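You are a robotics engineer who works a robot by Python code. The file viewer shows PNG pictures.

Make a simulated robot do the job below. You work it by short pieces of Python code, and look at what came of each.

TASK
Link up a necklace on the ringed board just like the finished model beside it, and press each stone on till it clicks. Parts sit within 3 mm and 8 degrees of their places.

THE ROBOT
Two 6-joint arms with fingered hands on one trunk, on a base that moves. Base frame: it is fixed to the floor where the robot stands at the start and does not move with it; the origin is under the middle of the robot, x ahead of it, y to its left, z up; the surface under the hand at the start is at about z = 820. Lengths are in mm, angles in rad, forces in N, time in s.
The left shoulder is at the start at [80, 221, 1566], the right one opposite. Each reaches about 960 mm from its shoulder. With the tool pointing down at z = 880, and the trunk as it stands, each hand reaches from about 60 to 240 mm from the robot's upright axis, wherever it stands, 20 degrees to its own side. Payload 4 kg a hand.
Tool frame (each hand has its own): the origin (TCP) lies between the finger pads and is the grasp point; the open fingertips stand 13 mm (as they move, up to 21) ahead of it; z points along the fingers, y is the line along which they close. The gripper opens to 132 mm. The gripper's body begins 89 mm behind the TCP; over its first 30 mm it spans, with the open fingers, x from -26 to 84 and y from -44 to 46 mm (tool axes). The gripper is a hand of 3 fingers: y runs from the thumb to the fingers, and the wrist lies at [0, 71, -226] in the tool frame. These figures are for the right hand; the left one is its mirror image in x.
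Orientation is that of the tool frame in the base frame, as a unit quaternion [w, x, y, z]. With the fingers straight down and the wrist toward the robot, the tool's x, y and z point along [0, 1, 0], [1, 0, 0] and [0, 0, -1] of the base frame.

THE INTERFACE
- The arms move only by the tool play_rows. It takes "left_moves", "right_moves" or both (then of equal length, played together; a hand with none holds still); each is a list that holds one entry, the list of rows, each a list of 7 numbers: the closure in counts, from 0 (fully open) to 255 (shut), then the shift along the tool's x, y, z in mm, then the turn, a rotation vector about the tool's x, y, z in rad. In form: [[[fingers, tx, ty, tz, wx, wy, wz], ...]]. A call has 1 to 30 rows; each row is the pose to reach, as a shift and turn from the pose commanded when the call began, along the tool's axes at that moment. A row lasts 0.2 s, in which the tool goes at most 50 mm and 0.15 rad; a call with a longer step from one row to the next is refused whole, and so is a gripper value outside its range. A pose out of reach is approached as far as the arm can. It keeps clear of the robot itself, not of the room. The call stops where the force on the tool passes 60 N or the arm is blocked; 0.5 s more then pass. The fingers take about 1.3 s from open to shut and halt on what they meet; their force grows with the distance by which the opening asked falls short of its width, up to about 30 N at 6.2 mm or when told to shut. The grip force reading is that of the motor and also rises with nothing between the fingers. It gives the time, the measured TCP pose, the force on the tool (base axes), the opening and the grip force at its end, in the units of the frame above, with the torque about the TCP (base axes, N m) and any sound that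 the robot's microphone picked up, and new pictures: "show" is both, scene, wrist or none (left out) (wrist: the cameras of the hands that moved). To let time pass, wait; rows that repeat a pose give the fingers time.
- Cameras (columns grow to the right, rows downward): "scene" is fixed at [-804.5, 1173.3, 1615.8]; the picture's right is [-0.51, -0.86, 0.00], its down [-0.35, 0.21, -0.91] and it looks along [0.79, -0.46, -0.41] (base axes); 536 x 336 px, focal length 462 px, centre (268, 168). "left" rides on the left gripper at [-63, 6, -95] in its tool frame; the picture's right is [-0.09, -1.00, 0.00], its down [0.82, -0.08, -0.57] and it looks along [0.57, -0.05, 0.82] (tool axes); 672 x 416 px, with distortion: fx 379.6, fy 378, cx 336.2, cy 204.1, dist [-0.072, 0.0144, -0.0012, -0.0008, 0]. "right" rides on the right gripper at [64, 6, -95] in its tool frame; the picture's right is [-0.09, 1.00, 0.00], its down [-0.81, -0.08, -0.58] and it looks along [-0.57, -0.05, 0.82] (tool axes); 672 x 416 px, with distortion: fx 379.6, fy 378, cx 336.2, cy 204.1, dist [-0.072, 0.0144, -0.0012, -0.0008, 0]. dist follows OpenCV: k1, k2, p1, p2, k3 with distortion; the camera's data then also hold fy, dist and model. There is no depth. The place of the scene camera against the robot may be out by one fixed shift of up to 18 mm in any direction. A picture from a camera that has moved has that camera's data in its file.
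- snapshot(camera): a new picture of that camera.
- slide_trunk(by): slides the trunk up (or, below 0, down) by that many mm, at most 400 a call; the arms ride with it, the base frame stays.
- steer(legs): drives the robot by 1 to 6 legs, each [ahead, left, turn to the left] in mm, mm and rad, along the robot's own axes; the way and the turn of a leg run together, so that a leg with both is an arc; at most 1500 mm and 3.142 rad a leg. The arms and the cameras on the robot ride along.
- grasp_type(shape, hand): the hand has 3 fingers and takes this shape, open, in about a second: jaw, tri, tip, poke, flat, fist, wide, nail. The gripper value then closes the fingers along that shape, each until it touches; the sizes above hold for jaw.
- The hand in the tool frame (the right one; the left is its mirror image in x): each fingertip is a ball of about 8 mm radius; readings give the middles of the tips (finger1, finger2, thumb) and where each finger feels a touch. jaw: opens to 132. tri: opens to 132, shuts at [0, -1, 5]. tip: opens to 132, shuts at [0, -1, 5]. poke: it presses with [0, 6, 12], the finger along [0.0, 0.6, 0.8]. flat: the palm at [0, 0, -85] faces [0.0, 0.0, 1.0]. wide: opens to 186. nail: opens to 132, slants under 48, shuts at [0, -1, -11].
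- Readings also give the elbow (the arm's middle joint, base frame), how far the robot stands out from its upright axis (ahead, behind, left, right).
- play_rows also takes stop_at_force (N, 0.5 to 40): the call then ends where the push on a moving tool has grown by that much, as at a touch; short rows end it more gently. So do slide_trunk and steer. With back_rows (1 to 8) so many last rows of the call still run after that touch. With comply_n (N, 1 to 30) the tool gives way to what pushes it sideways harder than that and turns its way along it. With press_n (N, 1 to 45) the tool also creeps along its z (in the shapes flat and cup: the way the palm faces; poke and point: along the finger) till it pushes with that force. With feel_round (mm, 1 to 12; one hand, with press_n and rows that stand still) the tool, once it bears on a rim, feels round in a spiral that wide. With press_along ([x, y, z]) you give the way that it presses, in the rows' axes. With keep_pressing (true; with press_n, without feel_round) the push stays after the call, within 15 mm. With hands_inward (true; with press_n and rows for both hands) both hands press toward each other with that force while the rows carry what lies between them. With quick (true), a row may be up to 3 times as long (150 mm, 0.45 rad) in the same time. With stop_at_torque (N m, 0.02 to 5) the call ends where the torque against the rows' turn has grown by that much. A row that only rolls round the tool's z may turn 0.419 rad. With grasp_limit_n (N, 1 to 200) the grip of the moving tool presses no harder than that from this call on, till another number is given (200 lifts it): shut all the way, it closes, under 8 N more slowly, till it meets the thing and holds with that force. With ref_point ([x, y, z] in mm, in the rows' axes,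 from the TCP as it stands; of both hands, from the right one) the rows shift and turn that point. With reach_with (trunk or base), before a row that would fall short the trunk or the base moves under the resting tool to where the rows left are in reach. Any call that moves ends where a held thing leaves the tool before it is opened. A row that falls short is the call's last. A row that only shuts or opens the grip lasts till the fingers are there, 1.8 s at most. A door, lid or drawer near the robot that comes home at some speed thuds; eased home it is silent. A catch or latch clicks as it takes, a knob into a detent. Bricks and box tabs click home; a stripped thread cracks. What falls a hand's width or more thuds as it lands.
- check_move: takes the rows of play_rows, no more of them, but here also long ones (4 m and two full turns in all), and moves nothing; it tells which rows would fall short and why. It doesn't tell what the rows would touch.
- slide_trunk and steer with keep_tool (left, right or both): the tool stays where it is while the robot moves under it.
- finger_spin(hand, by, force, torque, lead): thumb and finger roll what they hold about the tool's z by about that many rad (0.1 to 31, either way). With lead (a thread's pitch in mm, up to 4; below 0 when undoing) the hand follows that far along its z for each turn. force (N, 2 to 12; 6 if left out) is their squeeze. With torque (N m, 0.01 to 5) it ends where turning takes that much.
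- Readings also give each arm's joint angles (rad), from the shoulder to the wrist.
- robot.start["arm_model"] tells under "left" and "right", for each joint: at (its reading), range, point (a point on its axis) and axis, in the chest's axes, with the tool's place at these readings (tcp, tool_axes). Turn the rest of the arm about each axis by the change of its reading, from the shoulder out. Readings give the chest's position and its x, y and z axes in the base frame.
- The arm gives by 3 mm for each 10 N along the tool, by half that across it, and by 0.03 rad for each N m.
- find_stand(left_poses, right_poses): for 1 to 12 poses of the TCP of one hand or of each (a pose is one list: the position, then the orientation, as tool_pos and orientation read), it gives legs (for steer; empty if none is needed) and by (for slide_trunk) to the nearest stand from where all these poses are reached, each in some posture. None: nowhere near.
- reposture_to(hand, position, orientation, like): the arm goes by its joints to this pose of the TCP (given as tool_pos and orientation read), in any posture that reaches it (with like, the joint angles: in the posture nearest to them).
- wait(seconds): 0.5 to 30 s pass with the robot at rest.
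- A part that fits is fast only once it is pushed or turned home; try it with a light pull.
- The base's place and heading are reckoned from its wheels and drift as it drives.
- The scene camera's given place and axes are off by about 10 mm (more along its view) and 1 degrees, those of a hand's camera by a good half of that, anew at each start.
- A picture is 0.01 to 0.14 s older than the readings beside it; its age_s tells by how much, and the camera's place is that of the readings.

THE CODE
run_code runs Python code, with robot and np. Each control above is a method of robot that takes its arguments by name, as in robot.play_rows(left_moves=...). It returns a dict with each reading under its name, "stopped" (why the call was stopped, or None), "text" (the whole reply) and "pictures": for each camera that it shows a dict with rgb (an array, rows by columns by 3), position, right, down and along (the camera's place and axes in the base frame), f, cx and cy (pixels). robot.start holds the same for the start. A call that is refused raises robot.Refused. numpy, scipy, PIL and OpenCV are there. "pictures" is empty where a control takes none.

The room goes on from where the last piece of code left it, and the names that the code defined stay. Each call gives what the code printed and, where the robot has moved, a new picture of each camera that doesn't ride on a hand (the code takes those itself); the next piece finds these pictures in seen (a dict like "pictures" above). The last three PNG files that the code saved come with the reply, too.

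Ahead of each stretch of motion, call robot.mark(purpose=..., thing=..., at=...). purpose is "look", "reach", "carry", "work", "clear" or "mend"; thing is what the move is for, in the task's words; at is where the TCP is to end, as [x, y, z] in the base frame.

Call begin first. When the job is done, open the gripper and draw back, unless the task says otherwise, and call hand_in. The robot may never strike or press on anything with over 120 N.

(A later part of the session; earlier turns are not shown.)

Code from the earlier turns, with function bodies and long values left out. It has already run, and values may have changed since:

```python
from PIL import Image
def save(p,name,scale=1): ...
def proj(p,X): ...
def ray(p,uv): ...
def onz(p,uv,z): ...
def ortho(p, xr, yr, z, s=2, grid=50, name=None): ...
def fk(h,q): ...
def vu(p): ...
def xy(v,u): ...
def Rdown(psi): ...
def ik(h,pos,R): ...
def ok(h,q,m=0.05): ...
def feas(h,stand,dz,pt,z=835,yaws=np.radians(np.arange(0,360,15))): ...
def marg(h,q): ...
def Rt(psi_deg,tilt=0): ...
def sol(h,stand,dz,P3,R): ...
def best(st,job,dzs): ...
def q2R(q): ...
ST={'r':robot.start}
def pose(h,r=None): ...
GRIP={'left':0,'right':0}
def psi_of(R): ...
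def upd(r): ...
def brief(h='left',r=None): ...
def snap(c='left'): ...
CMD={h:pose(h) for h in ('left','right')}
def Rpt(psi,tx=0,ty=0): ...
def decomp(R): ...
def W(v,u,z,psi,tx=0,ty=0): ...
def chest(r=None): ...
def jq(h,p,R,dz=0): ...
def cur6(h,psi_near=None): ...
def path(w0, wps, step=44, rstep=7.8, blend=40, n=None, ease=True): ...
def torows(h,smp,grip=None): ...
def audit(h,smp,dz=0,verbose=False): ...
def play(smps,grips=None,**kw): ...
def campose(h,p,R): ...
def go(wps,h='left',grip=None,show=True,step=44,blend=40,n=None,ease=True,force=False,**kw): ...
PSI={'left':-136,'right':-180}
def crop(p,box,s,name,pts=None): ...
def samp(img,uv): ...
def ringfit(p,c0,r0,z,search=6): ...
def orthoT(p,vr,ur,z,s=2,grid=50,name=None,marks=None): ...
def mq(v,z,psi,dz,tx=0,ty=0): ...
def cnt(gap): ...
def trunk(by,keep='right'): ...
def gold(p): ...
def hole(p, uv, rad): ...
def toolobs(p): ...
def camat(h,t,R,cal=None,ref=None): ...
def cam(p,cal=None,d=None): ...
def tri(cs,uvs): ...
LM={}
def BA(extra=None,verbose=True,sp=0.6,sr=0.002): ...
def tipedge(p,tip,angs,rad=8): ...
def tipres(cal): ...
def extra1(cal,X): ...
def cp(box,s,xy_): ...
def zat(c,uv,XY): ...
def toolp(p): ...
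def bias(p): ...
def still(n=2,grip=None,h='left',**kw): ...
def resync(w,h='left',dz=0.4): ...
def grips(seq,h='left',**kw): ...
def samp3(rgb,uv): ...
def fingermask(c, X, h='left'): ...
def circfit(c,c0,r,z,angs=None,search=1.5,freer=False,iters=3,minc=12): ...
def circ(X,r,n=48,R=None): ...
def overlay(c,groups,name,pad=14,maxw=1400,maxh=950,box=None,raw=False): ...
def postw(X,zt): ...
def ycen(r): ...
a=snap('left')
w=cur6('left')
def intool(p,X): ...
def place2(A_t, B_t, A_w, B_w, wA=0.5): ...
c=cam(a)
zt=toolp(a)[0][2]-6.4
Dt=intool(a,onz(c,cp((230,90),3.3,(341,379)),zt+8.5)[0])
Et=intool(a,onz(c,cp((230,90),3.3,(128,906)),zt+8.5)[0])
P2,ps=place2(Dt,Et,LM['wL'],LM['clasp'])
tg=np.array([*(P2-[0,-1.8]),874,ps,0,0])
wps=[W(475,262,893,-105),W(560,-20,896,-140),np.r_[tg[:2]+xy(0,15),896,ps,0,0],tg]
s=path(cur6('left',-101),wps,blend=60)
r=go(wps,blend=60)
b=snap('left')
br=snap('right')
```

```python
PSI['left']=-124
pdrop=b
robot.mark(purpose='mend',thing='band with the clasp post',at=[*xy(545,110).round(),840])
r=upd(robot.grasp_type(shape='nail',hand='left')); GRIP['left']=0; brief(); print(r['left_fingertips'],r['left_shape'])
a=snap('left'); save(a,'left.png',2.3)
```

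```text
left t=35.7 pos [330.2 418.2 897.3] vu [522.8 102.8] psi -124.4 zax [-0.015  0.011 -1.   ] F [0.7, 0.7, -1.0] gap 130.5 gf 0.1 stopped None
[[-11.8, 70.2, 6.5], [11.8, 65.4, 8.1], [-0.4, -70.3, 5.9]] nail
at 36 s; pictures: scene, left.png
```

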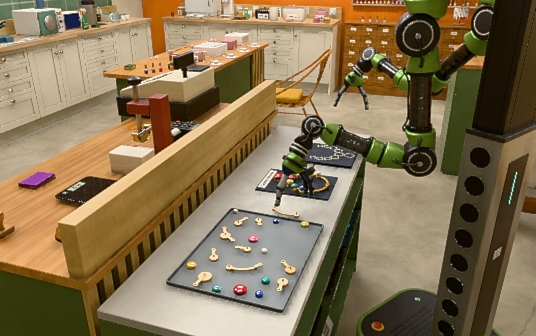

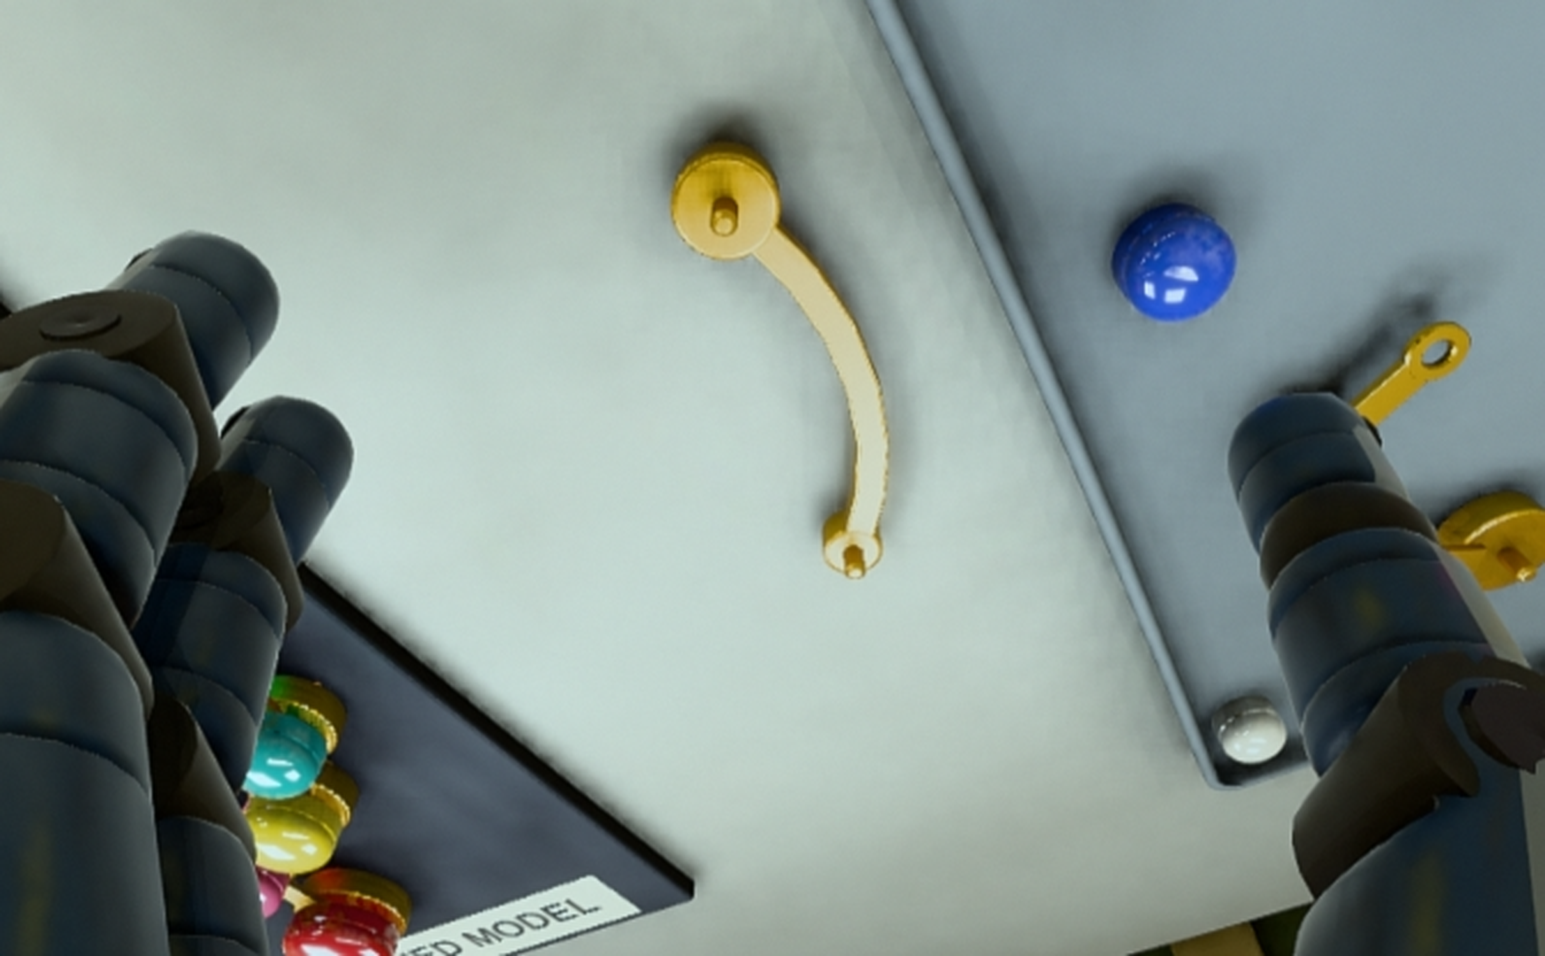

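```python
c=cam(a)
for zt in (829,831,833):
    D=circfit(c,onz(c,np.array([725,205])/2.3,zt)[0],9.9,zt,freer=True); E=onz(c,np.array([854,567])/2.3,zt+8.3)[0]
    print(zt,vu(D[0]).round(1),D[1:],vu(E).round(1),np.linalg.norm(D[0]-E[:2]))
zt=831; D=circfit(c,onz(c,np.array([725,205])/2.3,zt)[0],9.9,zt,freer=True)[0]; E=onz(c,np.array([854,567])/2.3,zt+8.3)[0][:2]
d=vu(E)-vu(D); ch=np.degrees(np.arctan2(d[1],d[0])); print('chord',ch)
_=orthoT(c,(490,640),(60,180),zt,6,10,'o.png')
e1=d/np.linalg.norm(d); e2=np.array([-e1[1],e1[0]])
G=vu(D)+e1*33+e2*12.3; print(G,ch+8-90)
CMD['left']=pose('left')
w=W(*G,862,ch+8-90)
go(w,grip=cnt(20),n=7); print(ST['r']['left_fingertips'])
b=snap('left'); save(b,'left.png',2.3)
```

```text
829 [511.9  99.5] (np.float64(9.718499103417248), 0.10087805843932784, 55) [594.3  83.5] 83.93517126389297
831 [511.4  99.9] (np.float64(9.588326613739653), 0.10083452427195905, 56) [592.7  84.2] 82.76571701470176
833 [510.9 100.3] (np.float64(9.467899012002945), 0.09747647686971206, 55) [591.   84.8] 81.59002694784456
chord -10.951380885705559
[546.14405631 105.68795337] -92.95138088570556
left t=37.7 pos [345.3 434.9 862.5] vu [545.2 105.6] psi -93.2 zax [ 0.001 -0.002 -1.   ] F [-1.1, 0.1, -0.8] gap 27.4 gf 0.0 stopped None
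   err to cmd [-0.7 -0.7  0.5]
[[-12.2, 22.3, -11.4], [12.0, 22.0, -10.6], [-0.4, -23.4, -12.0]]
at 38 s; pictures: scene, o.png, left.png
```

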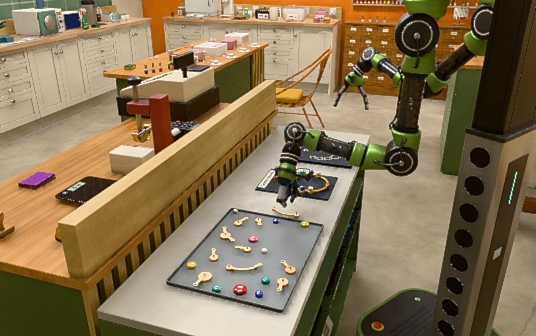

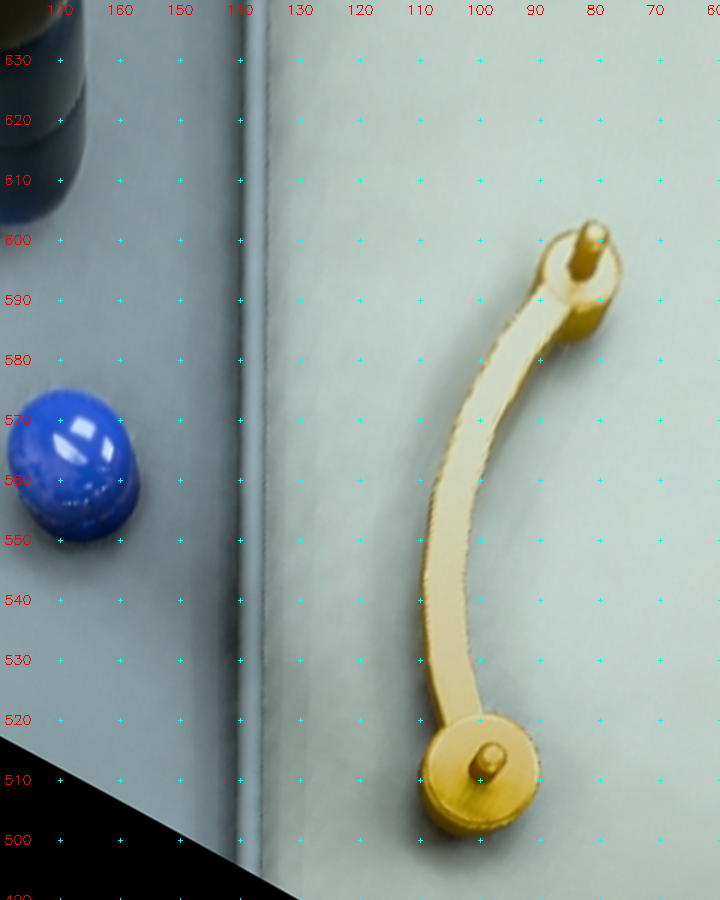

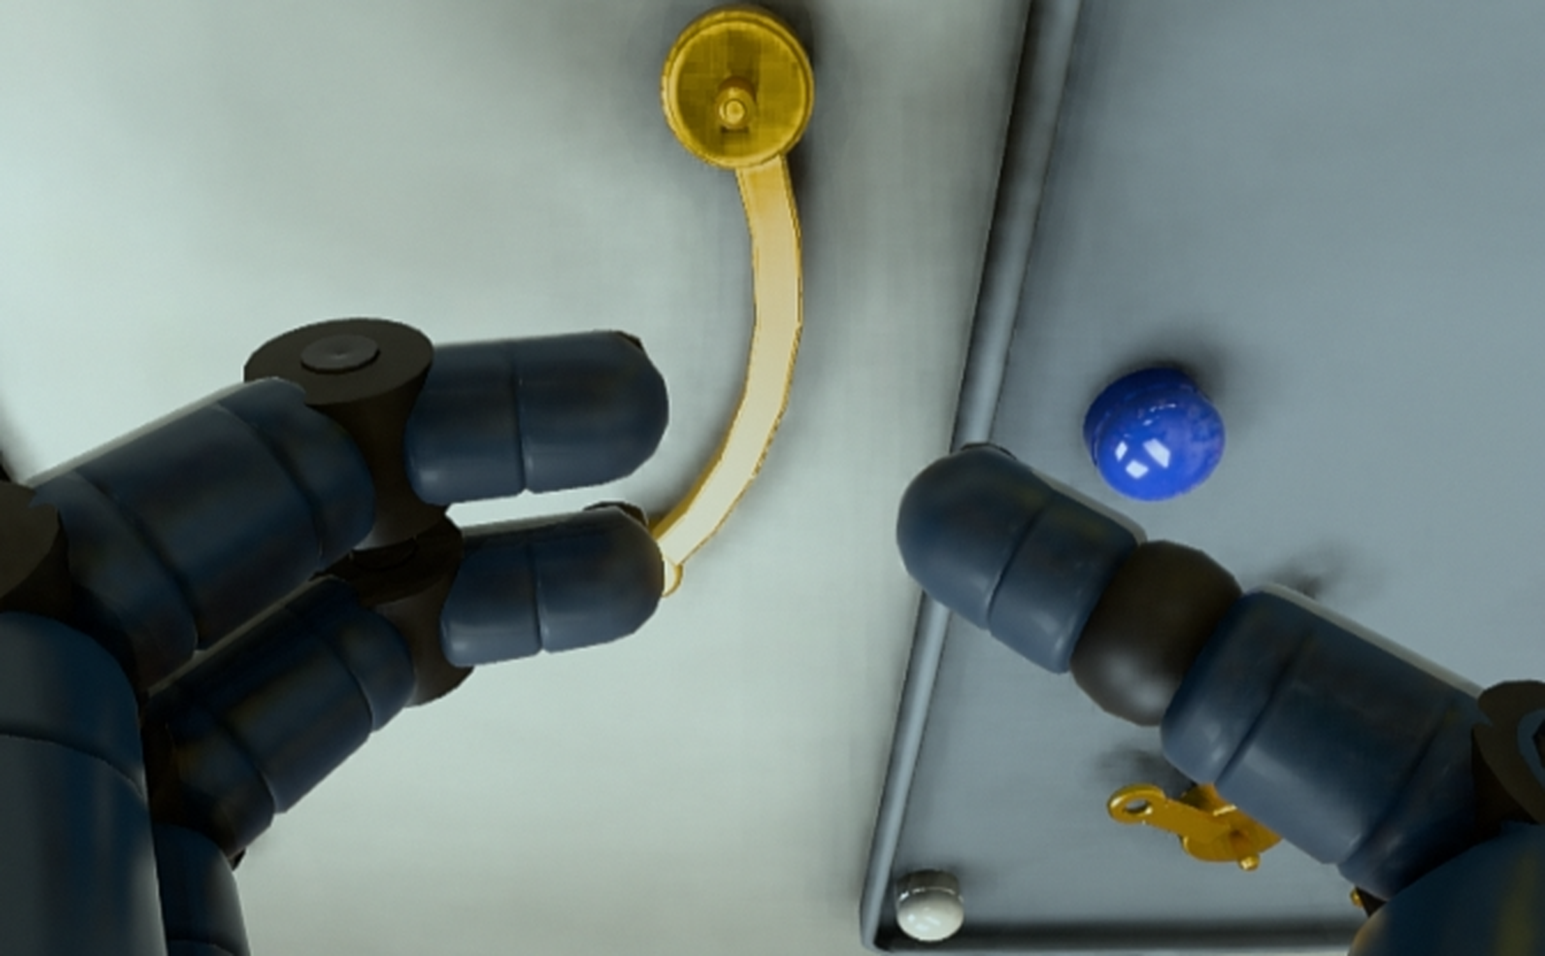

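```python
pa,pb=a,b
ca,cb=cam(pa),cam(pb)
X=tri([ca,cb],[np.array([724,219])/2.3-.28,np.array([734,111])/2.3-.28]); print('post tip',vu(X),X[2])
for zt in (826,828,830):
    D=circfit(cb,onz(cb,np.array([738,90])/2.3,zt)[0],9.9,zt,freer=True); print(zt,vu(D[0]),D[1:])
print('rim corner',tri([ca,cb],[np.array([1216,781])/2.3,np.array([878,943])/2.3]))
for dz in (0,-30,-60,40):
  for ps in (122,124,126,128):
    print(dz,ps,np.round(mq((598,-413),853,ps,dz),2),np.round(mq((598,-413),875,ps,dz),2),np.round(mq((598,-413),853,ps,dz,0,3),2),np.round(mq((598,-413),853,ps,dz,0,-3),2))
print(mq((553,92),835,169,0),mq((553,92),835,169-360,0), ST['r']['left_joint angles'])
```

```text
post tip [512.74203817  98.96218301] 833.0314003614677
826 [512.08227922  99.19762503] (np.float64(10.14343406146809), 0.05269800031799221, 54)
828 [511.65454089  99.26682741] (np.float64(9.980081216816835), 0.05285793336151379, 55)
830 [511.23126285  99.34382772] (np.float64(9.81681819350959), 0.05395625714835006, 55)
rim corner [457.1401957  572.77933918 838.54948449]
0 122 [0.13 2.87] [0.12 2.88] [0.15 2.85] [0.11 2.89]
0 124 [0.08 2.92] [0.07 2.93] [0.1 2.9] [0.06 2.94]
0 126 [0.04 2.97] [0.03 2.97] [0.06 2.94] [0.01 2.99]
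0 128 [-0.01  3.01] [-0.02  3.02] [0.01 2.99] [-0.03  3.04]
-30 122 [0.11 2.89] [0.1 2.9] [0.13 2.87] [0.1 2.9]
-30 124 [0.07 2.93] [0.06 2.94] [0.08 2.92] [0.05 2.95]
-30 126 [0.02 2.98] [0.02 2.98] [0.04 2.96] [0.01 2.99]
-30 128 [-0.02  3.02] [-0.03  3.03] [-0.    3.01] [-0.04  3.04]
-60 122 [0.1 2.9] [0.09 2.91] [0.11 2.89] [0.09 2.91]
-60 124 [0.06 2.94] [0.05 2.95] [0.07 2.94] [0.05 2.95]
-60 126 [0.01 2.99] [0.01 2.99] [0.02 2.98] [0.01 3.  ]
-60 128 [-0.03  3.03] [-0.03  3.03] [-0.02  3.02] [-0.04  3.04]
40 122 [0.16 2.84] [0.14 2.86] [0.19 2.81] [0.13 2.87]
40 124 [0.11 2.89] [0.09 2.91] [0.14 2.86] [0.08 2.93]
40 126 [0.05 2.95] [0.04 2.96] [0.09 2.92] [0.02 2.98]
40 128 [0. 3.] [-0.01  3.01] [0.03 2.97] [-0.03  3.03]
(np.float64(0.42361539743683885), np.float64(2.578354602563161)) (np.float64(0.42361539743683885), np.float64(2.578354602563161)) [0.641, -0.101, 0.0, 1.899, -0.689, -1.663, -1.812]
at 38 s; pictures: none, as the robot has not moved
```

```python
bs=bias(pb)[0]; print(bs)
r=upd(robot.grasp_type(shape='jaw',hand='left')); GRIP['left']=0
Dw=np.array([*xy(512.0,99.2),827]); ps=-90.0
def grasp_pose(C,r,ps,z,bs): 
    p=np.array([C[0],C[1],z])-Rpt(ps)@np.array([0.5,ycen(r)-0.8,0])-[bs[0],bs[1],0]; return np.r_[p,ps,0,0]
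w=grasp_pose(Dw,10,ps,842,bs); w1=w.copy(); w1[2]=862
robot.mark(purpose='mend',thing='band with the clasp post',at=[*w[:2].round(),834])
s=path(cur6('left',-90),[w1,w],n=8,blend=12); 
r=play({'left':s},{'left':cnt(32)},grasp_limit_n=10); PSI['left']=ps; brief(); print(r['left_fingertips'])
a=snap('left'); save(a,'left.png',2.3)
```

```text
[-0.39586058 -0.78689566  0.35807191]
left t=40.9 pos [321.7 410.6 843.7] vu [511.4 102.5] psi -90.2 zax [ 0.001 -0.002 -1.   ] F [0.5, 0.4, -0.3] gap 32.4 gf 0.1 stopped None
[[-11.5, 24.1, 5.3], [12.0, 24.0, 5.0], [0.1, -23.7, 3.8]]
at 41 s; pictures: scene, left.png
```

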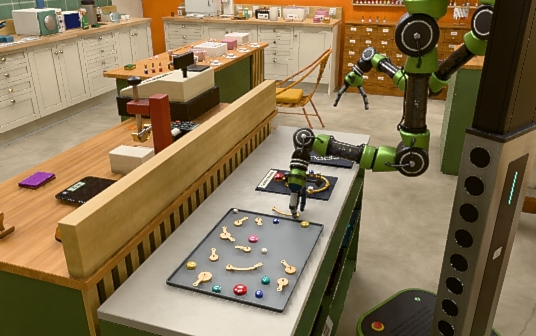

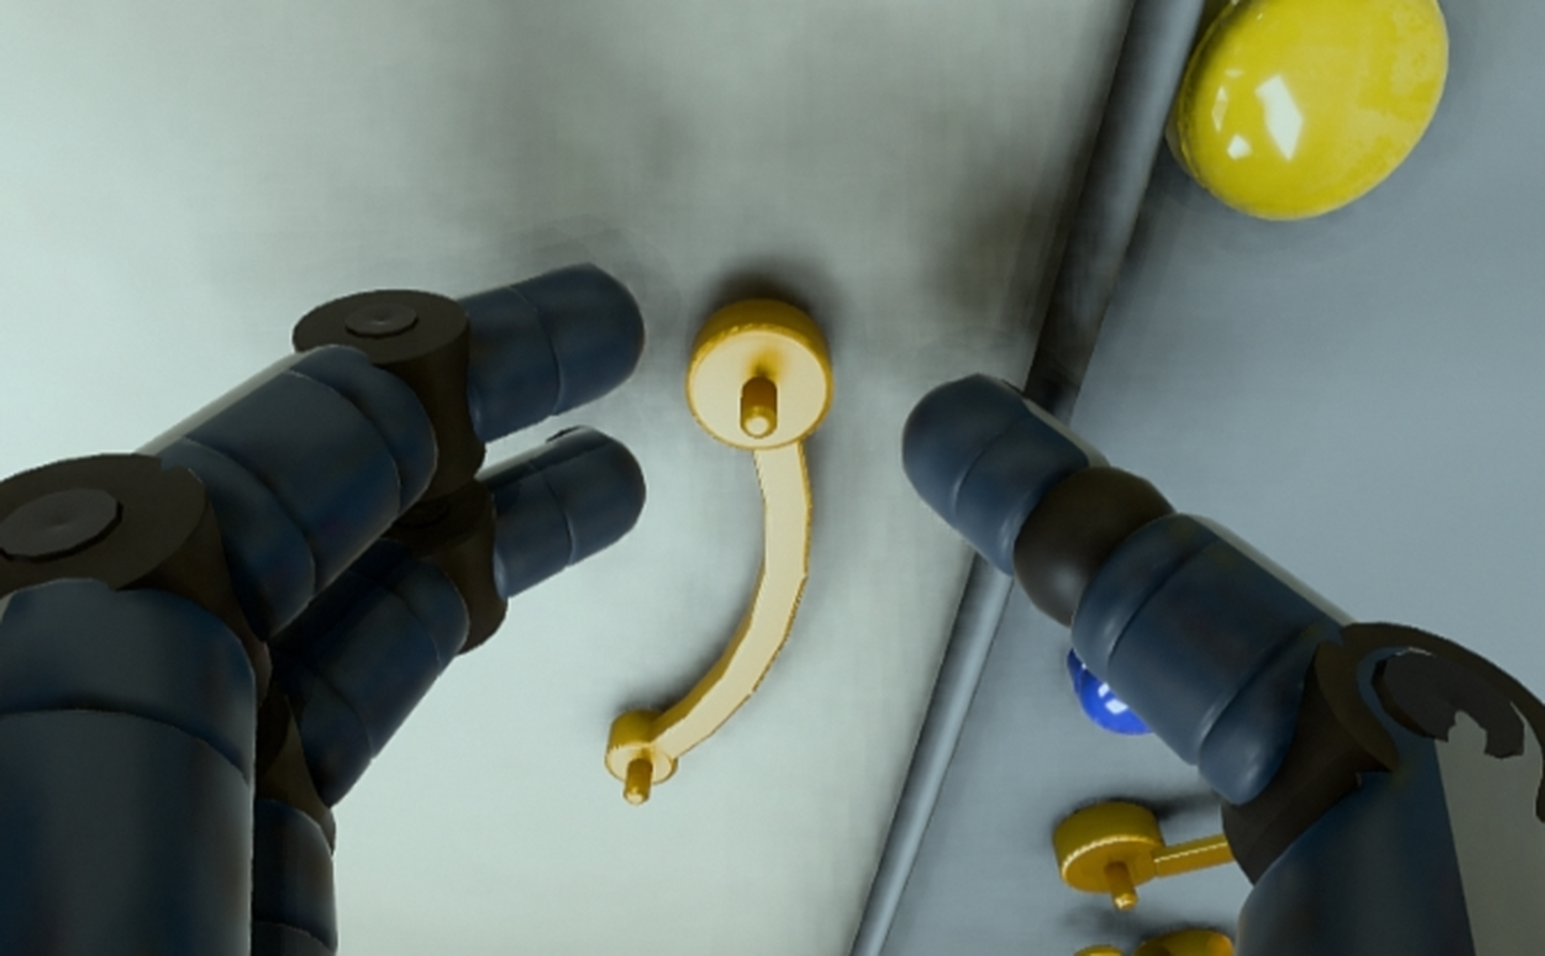

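```python
c=cam(a)
for zt in (826,828):
    D=circfit(c,Dw,9.9,zt,freer=True,search=2); print(zt,intool(a,[*D[0],zt]),D[1:])
D=circfit(c,Dw,9.9,827.5,freer=True,search=2); Dt=intool(a,[*D[0],827.5])
w0=cur6('left',-90); w1=w0.copy(); w1[:2]+=(CMD['left'][1]@np.array([Dt[0]-0.3,Dt[1]-1.6,0]))[:2]
s=np.array([w1]*10); s[:,2]=[840.5,839,837.5,836.3,835.2,834.1,833,832,831,830]
r=play({'left':s},{'left':cnt(24)},stop_at_force=3.0); resync(w1); brief(); print(r['left_fingertips'])
a0=snap('left')
Image.fromarray(crop(a0,(230,90,440,370),3.3,None)).save('c1.png')
```

```text
826 [ 1.99245865  2.33880373 17.65040419] (np.float64(9.340035393263035), 0.06699501291880505, 51)
828 [ 0.81801651  2.39280625 15.65217611] (np.float64(9.161079945971482), 0.06628128499666897, 51)
left t=43.3 pos [323.6 410.5 834.5] vu [512.8 101.2] psi -90.2 zax [ 0.001 -0.002 -1.   ] F [0.3, 0.0, 1.4] gap 23.8 gf 0.1 stopped stopped in row 9 (left hand): the force on the tool changed by as much as was asked; the commanded pose now lies on the row's line, as far along as the tool got
   >> left_touch: [[-10.6, 18.4, 14.4], -, [1.0, -22.5, 15.3]]
[[-12.4, 19.5, 6.1], [11.4, 20.2, 4.5], [0.1, -21.3, 3.4]]
at 43 s; pictures: scene, c1.png
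```

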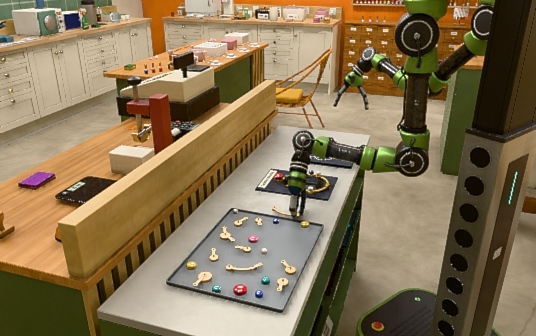

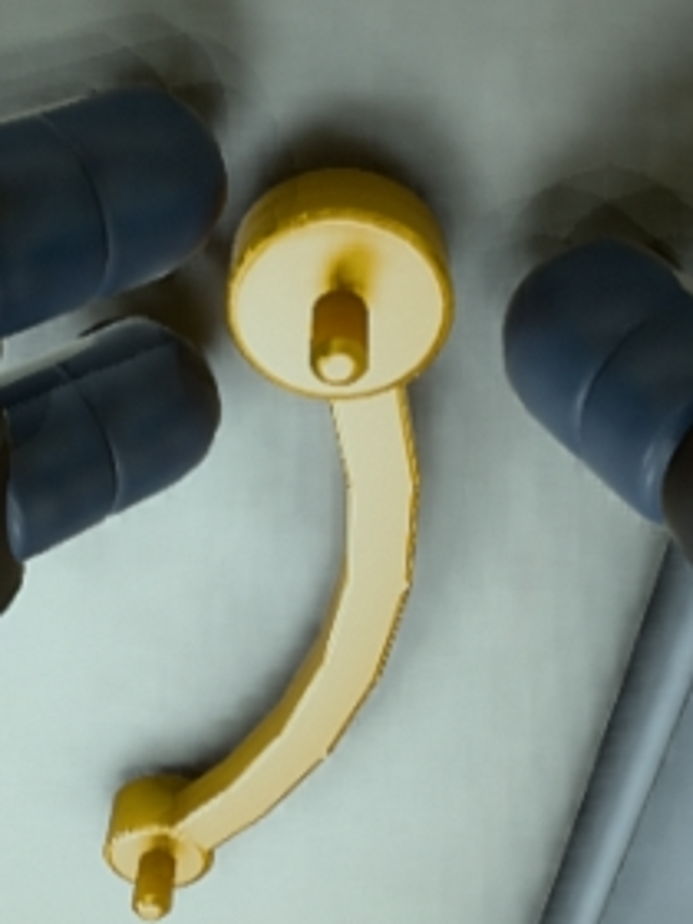

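```python
r=grips([255,255],grasp_limit_n=10,press_n=3); brief(); print(r['left_fingertips']); print(r['text'][-400:])
CMD['left']=(np.array([*CMD['left'][0][:2],pose('left')[0][2]-0.6]),CMD['left'][1])
a=snap('left')
Image.fromarray(np.hstack([crop(a0,(230,90,440,370),3.3,None),crop(a,(230,90,440,370),3.3,None)])).save('c1.png')
```

```text
left t=44.7 pos [324.1 411.  834.6] vu [513.5 101.3] psi -90.2 zax [ 0.001 -0.002 -1.   ] F [0.8, -0.7, 1.3] gap 10.7 gf 9.7 stopped None
   >> left_touch: [[-8.0, 9.2, 6.4], [6.8, 9.2, 5.9], [0.8, -7.2, 5.7]]
[[-13.1, 12.9, 6.3], [12.1, 13.0, 6.3], [-0.8, -12.4, 4.5]]
162, 0.654, 0.0, 1.197, 0.621, -1.445, 2.553]
right_elbow: [463.1, -304.8, 1153.1]
left joints allow a turn about the tool's z of: [1.047, -0.524]
trunk travel left (down, up): [-679.0, 161.0]
robot x, y, heading: [96.7, -88.9, 0.142]
stands out: [776.0, 290.0, 520.0, 378.0]
chest position: [97.5, -89.8, 1425.4]
chest axes: [[0.9903, 0.1389, -0.0023], [-0.1389, 0.9903, 0.0], [0.0023, 0.0003, 1.0]]
at 45 s; pictures: scene, c1.png
```

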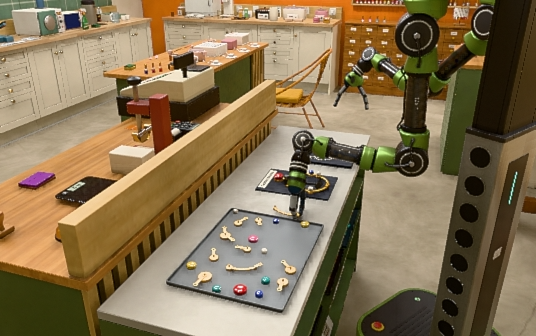

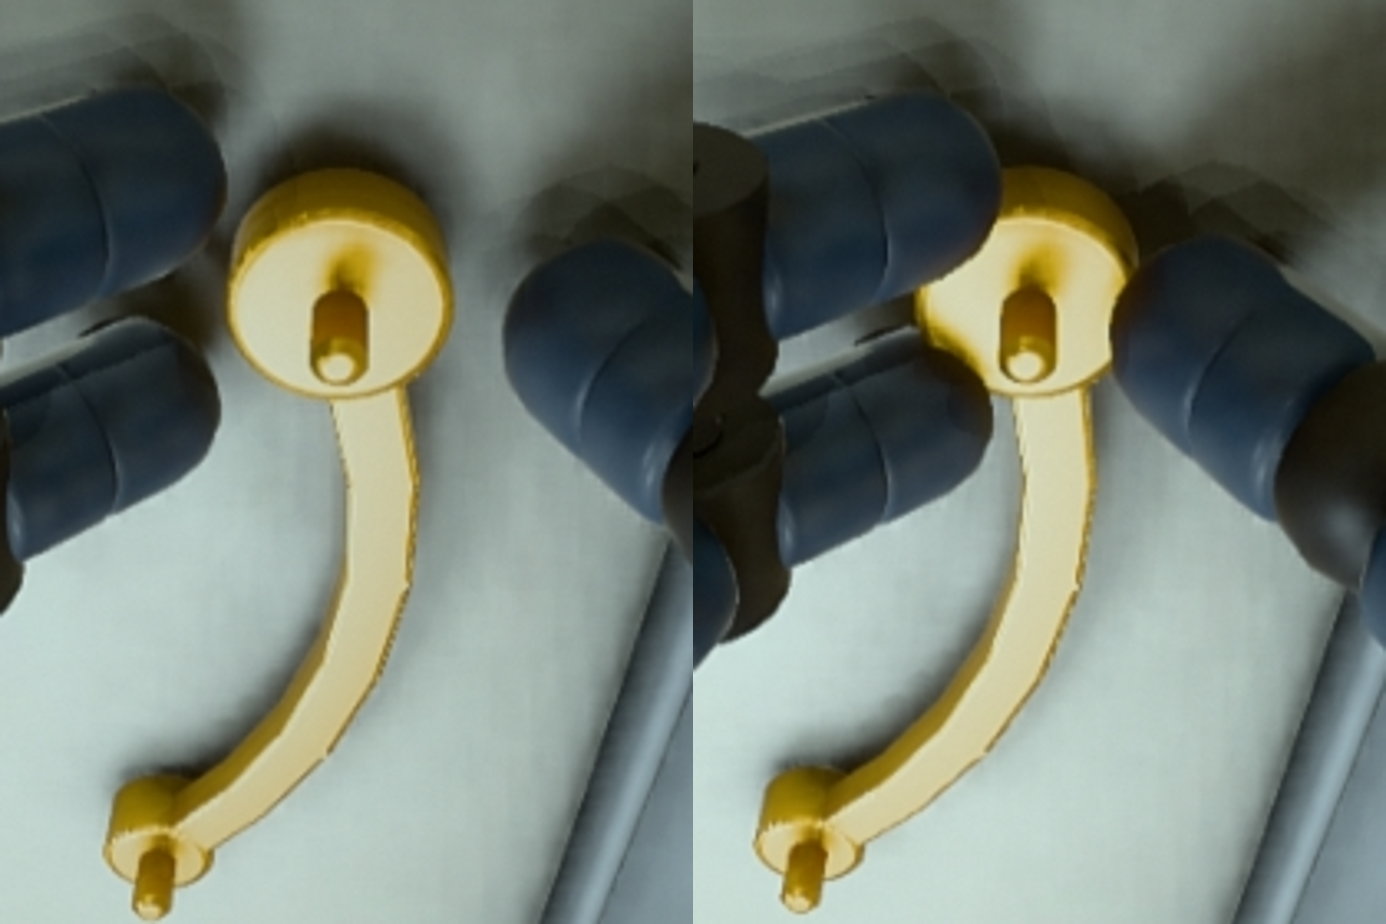

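```python
robot.mark(purpose='carry',thing='band with the clasp post',at=[*xy(575,-382).round(),853])
w=cur6('left',-90); s=np.array([w]*2); s[:,2]+=[4,9]
r=play({'left':s}); brief(); print(r['left_fingertips'])
b=snap('left')
r=upd(robot.wait(seconds=1.5)); brief(); print(r['left_fingertips'],r.get('left_mean force'))
b2=snap('left')
Image.fromarray(np.hstack([crop(x,(250,110,400,370),3.3,None) for x in (a,b,b2)])).save('c1.png')
```

```text
left t=45.7 pos [324.2 409.9 844. ] vu [512.9 100.4] psi -90.2 zax [ 0.001 -0.002 -1.   ] F [1.2, -0.9, -0.5] gap 9.2 gf 9.8 stopped None
   >> left_touch: [[-7.2, 8.0, 10.2], [7.8, 7.7, 9.8], [-0.1, -6.3, 5.4]]
[[-12.3, 10.9, 5.5], [11.5, 9.7, 4.2], [0.5, -10.5, 3.2]]
left t=47.2 pos [324.4 410.1 844.1] vu [513.2 100.4] psi -90.2 zax [ 0.001 -0.002 -1.   ] F [0.9, 0.6, 0.5] gap 8.6 gf 10.4 stopped None
   >> left_touch: [[-7.3, 7.2, 9.7], [6.2, 8.4, 12.0], [0.1, -5.7, 6.7]]
[[-12.3, 10.9, 5.5], [11.5, 9.7, 4.2], [0.5, -10.5, 3.2]] [-0.16, 0.18, -0.15]
at 47 s; pictures: scene, c1.png
```

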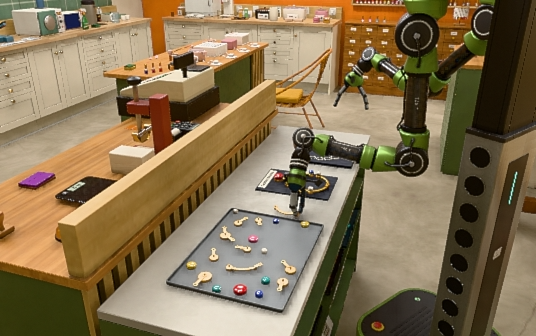

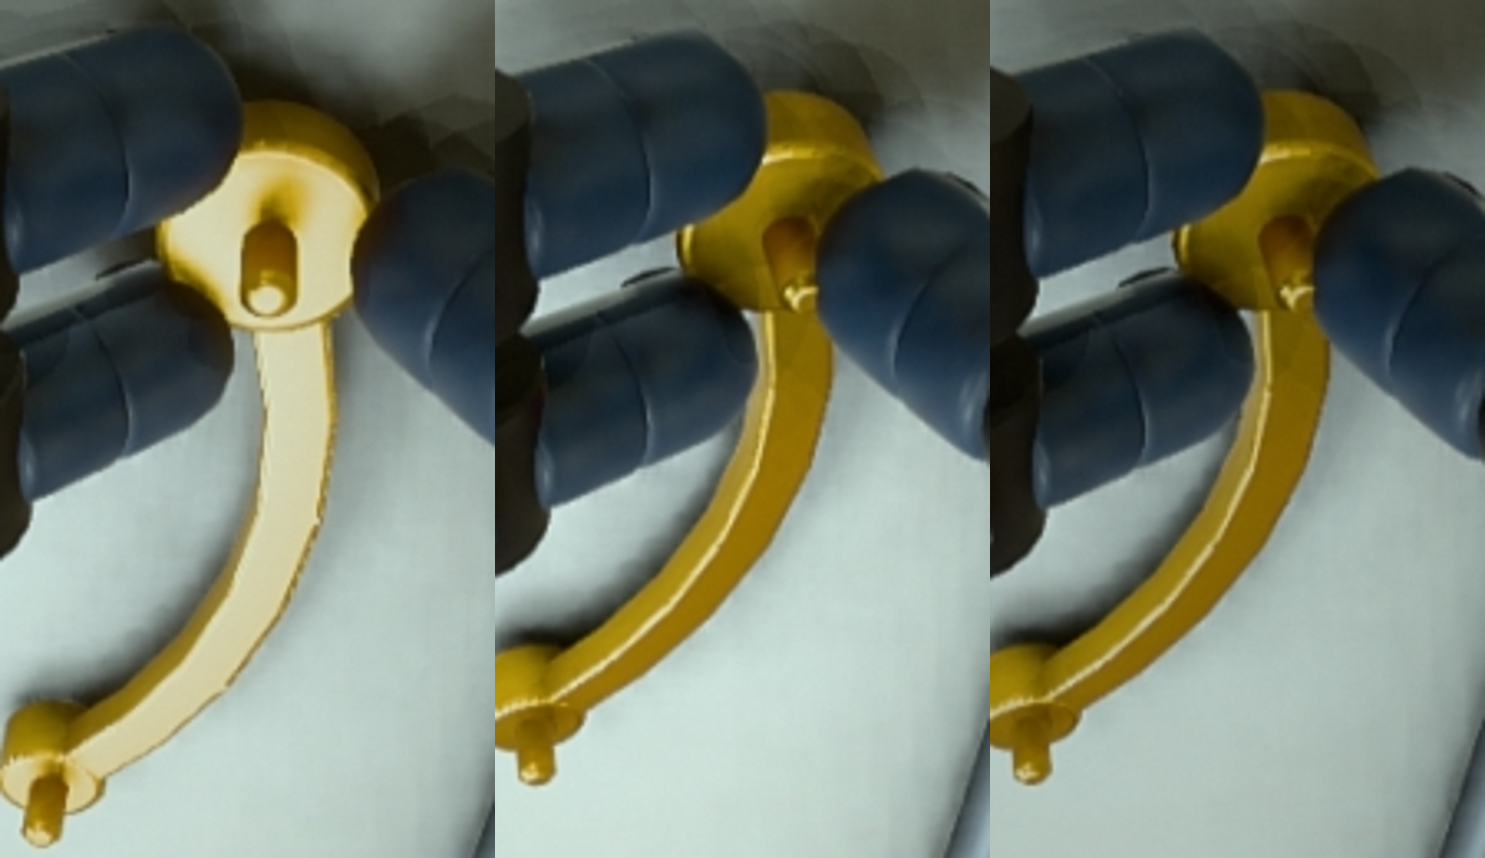

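```python
ct=camat('left',np.zeros(3),np.eye(3))
def onx(uv,x,s=2.3):
    d=ray(ct,(np.array(uv)+.5)/s-.5)[0]; return (ct['position']+d*(x-ct['position'][0])/d[0]).round(1)
print('nail shape: thumb ball',onx((960,520),0),'joint',onx((1150,630),0),'nail',onx((965,445),0),onx((1000,447),0))
print('  far finger ball',onx((602,575),12),'joint',onx((400,620),12),'nail',onx((645,520),12),onx((635,505),12),onx((590,505),12))
print('  near finger ball',onx((595,408),-12),'joint cap',onx((340,352),-22.5),'nail',onx((640,345),-12))
print('jaw: thumb ball',onx((965,440),0),'joint',onx((1090,545),0),'tip corner',onx((980,374),0),'nail',onx((1020,388),0))
print('  near ball',onx((578,330),-12),'joint cap',onx((381,320),-22.5),'corner',onx((587,264),-12))
print('  far ball',onx((585,490),12),'nail',onx((578,427),12),onx((548,433),12))
_=crop(pb,(160,130,520,330),4,'c1.png')
_=crop(a0,(180,100,520,300),4,'c2.png')
```

```text
nail shape: thumb ball [ -0.  -20.6 -10.7] joint [  0.  -37.2 -26.5] nail [  0.  -23.9   4.7] [  0.  -28.5   4.9]
  far finger ball [ 12.   19.6 -10.5] joint [ 12.   40.1 -19.8] nail [12.  15.8  0.3] [12.  17.4  3.2] [12.  23.2  2.5]
  near finger ball [-12.   19.3 -11.8] joint cap [-22.5  38.6 -22.4] nail [-12.   16.6   2.3]
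jaw: thumb ball [  0.  -24.1   5.9] joint [  0.  -34.8 -13.7] tip corner [  0.  -29.6  23.9] nail [  0.  -34.8  20.7]
  near ball [-12.   24.1   4.8] joint cap [-22.5  37.4 -16.2] corner [-12.   26.5  24.1]
  far ball [12.  24.4  5.7] nail [12.  28.  20.6] [12.  32.  18.5]
at 47 s; pictures: c1.png, c2.png
```

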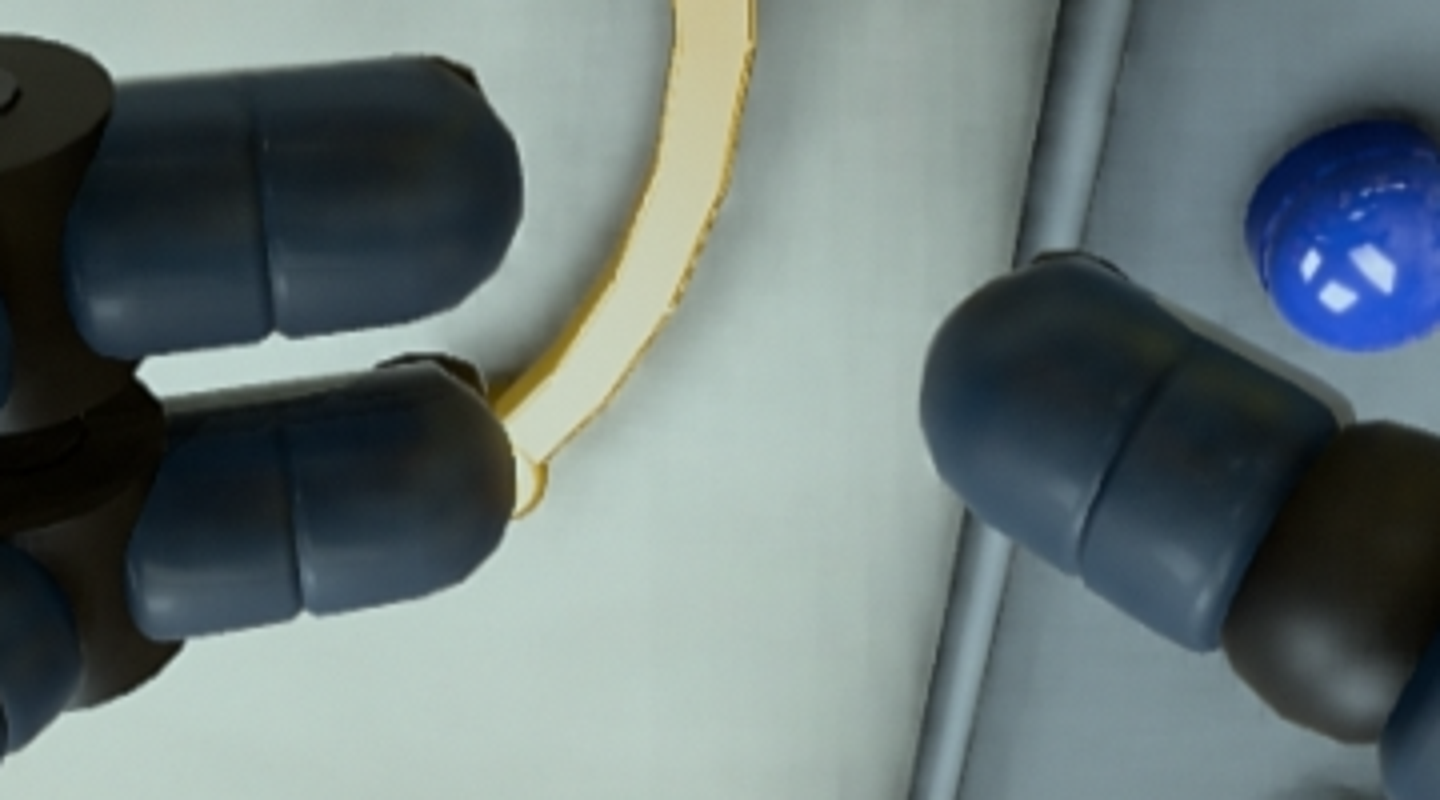

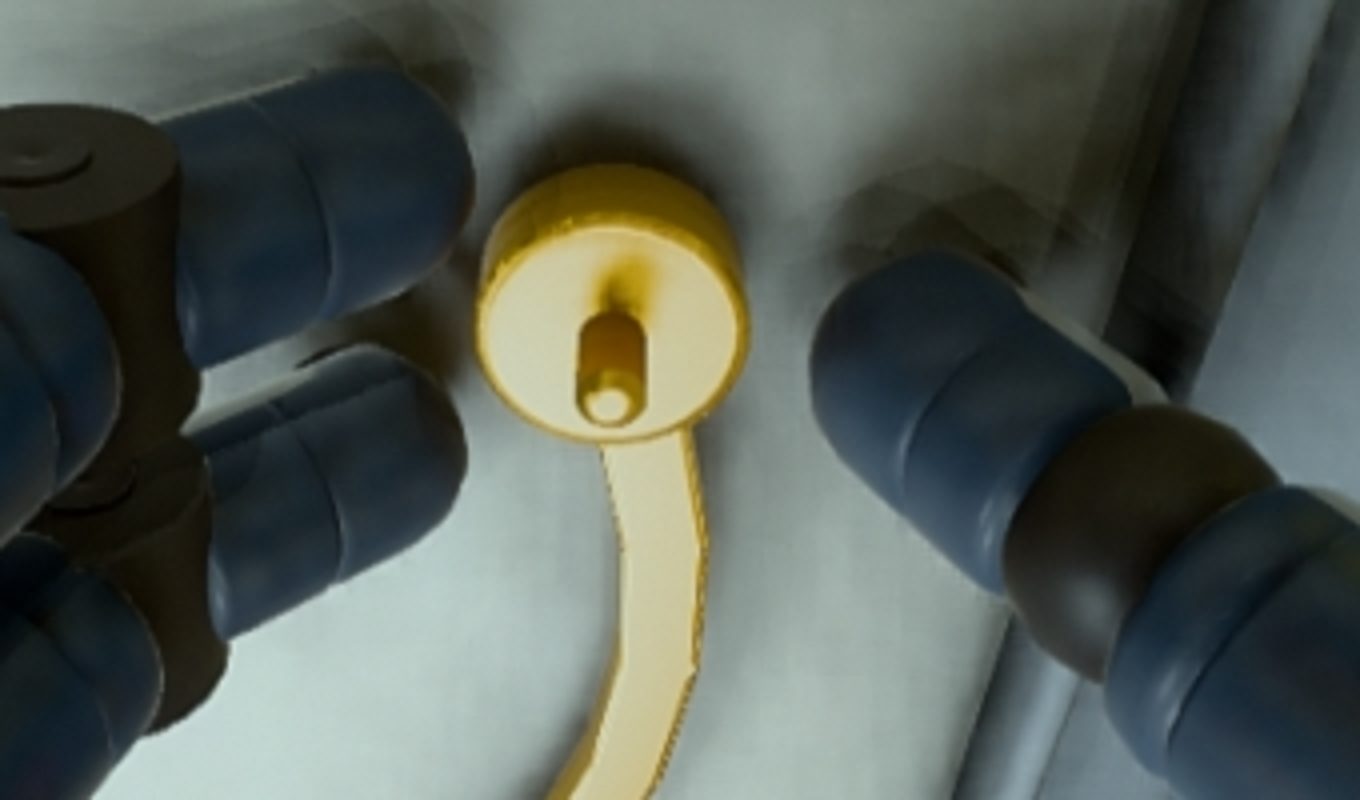

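```python
robot.mark(purpose='mend',thing='band with the clasp post',at=[*xy(513,70).round(),856])
w=cur6('left',-90); w1=w.copy(); w1[2]+=13; w2=w1.copy(); w2[:2]+=xy(0,-30)
r=go([w1,w2],n=6,blend=8); print(r['left_fingertips'])
b3=snap('left')
Image.fromarray(np.hstack([crop(x,(220,110,400,370),3.3,None) for x in (b2,b3)])).save('c1.png')
```

```text
left t=48.7 pos [335.6 397.6 855.4] vu [513.5  83.6] psi -90.2 zax [ 0.001 -0.002 -1.   ] F [-0.1, -0.2, 0.6] gap 0.0 gf 4.9 stopped stopped in row 6 (left hand): the held thing left the tool; the commanded pose is now the measured one
   err to cmd [-8.3 10.3 -0.6]
[[-12.4, 5.6, 4.9], [11.6, 7.0, 6.1], [0.0, -7.4, 4.1]]
at 49 s; pictures: scene, c1.png
```

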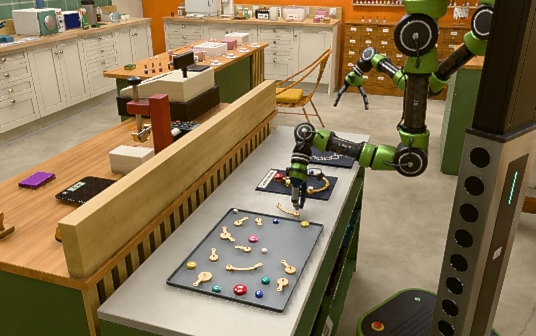

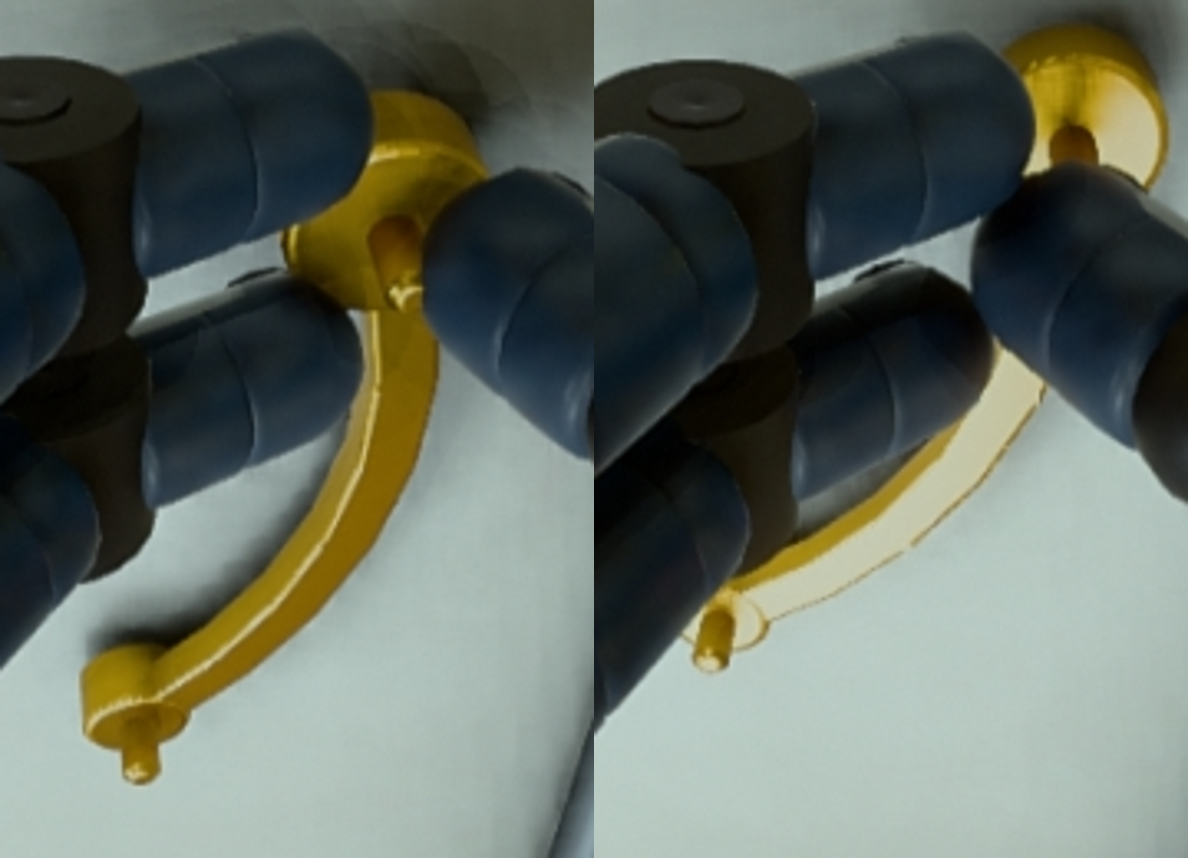

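```python
CMD['left']=pose('left'); ZT=820.0
r=upd(robot.grasp_type(shape='nail',hand='left')); GRIP['left']=0; brief(); print(r['left_fingertips'])
a=snap('left'); save(a,'left.png',2.3)
```

```text
left t=49.6 pos [334.4 397.1 857.4] vu [512.3  84. ] psi -90.2 zax [ 0.001 -0.002 -1.   ] F [-0.6, 0.3, 0.1] gap 131.0 gf 0.1 stopped None
[[-12.3, 67.2, 7.9], [12.2, 65.8, 7.9], [0.2, -67.9, 7.5]]
at 50 s; pictures: scene, left.png
```

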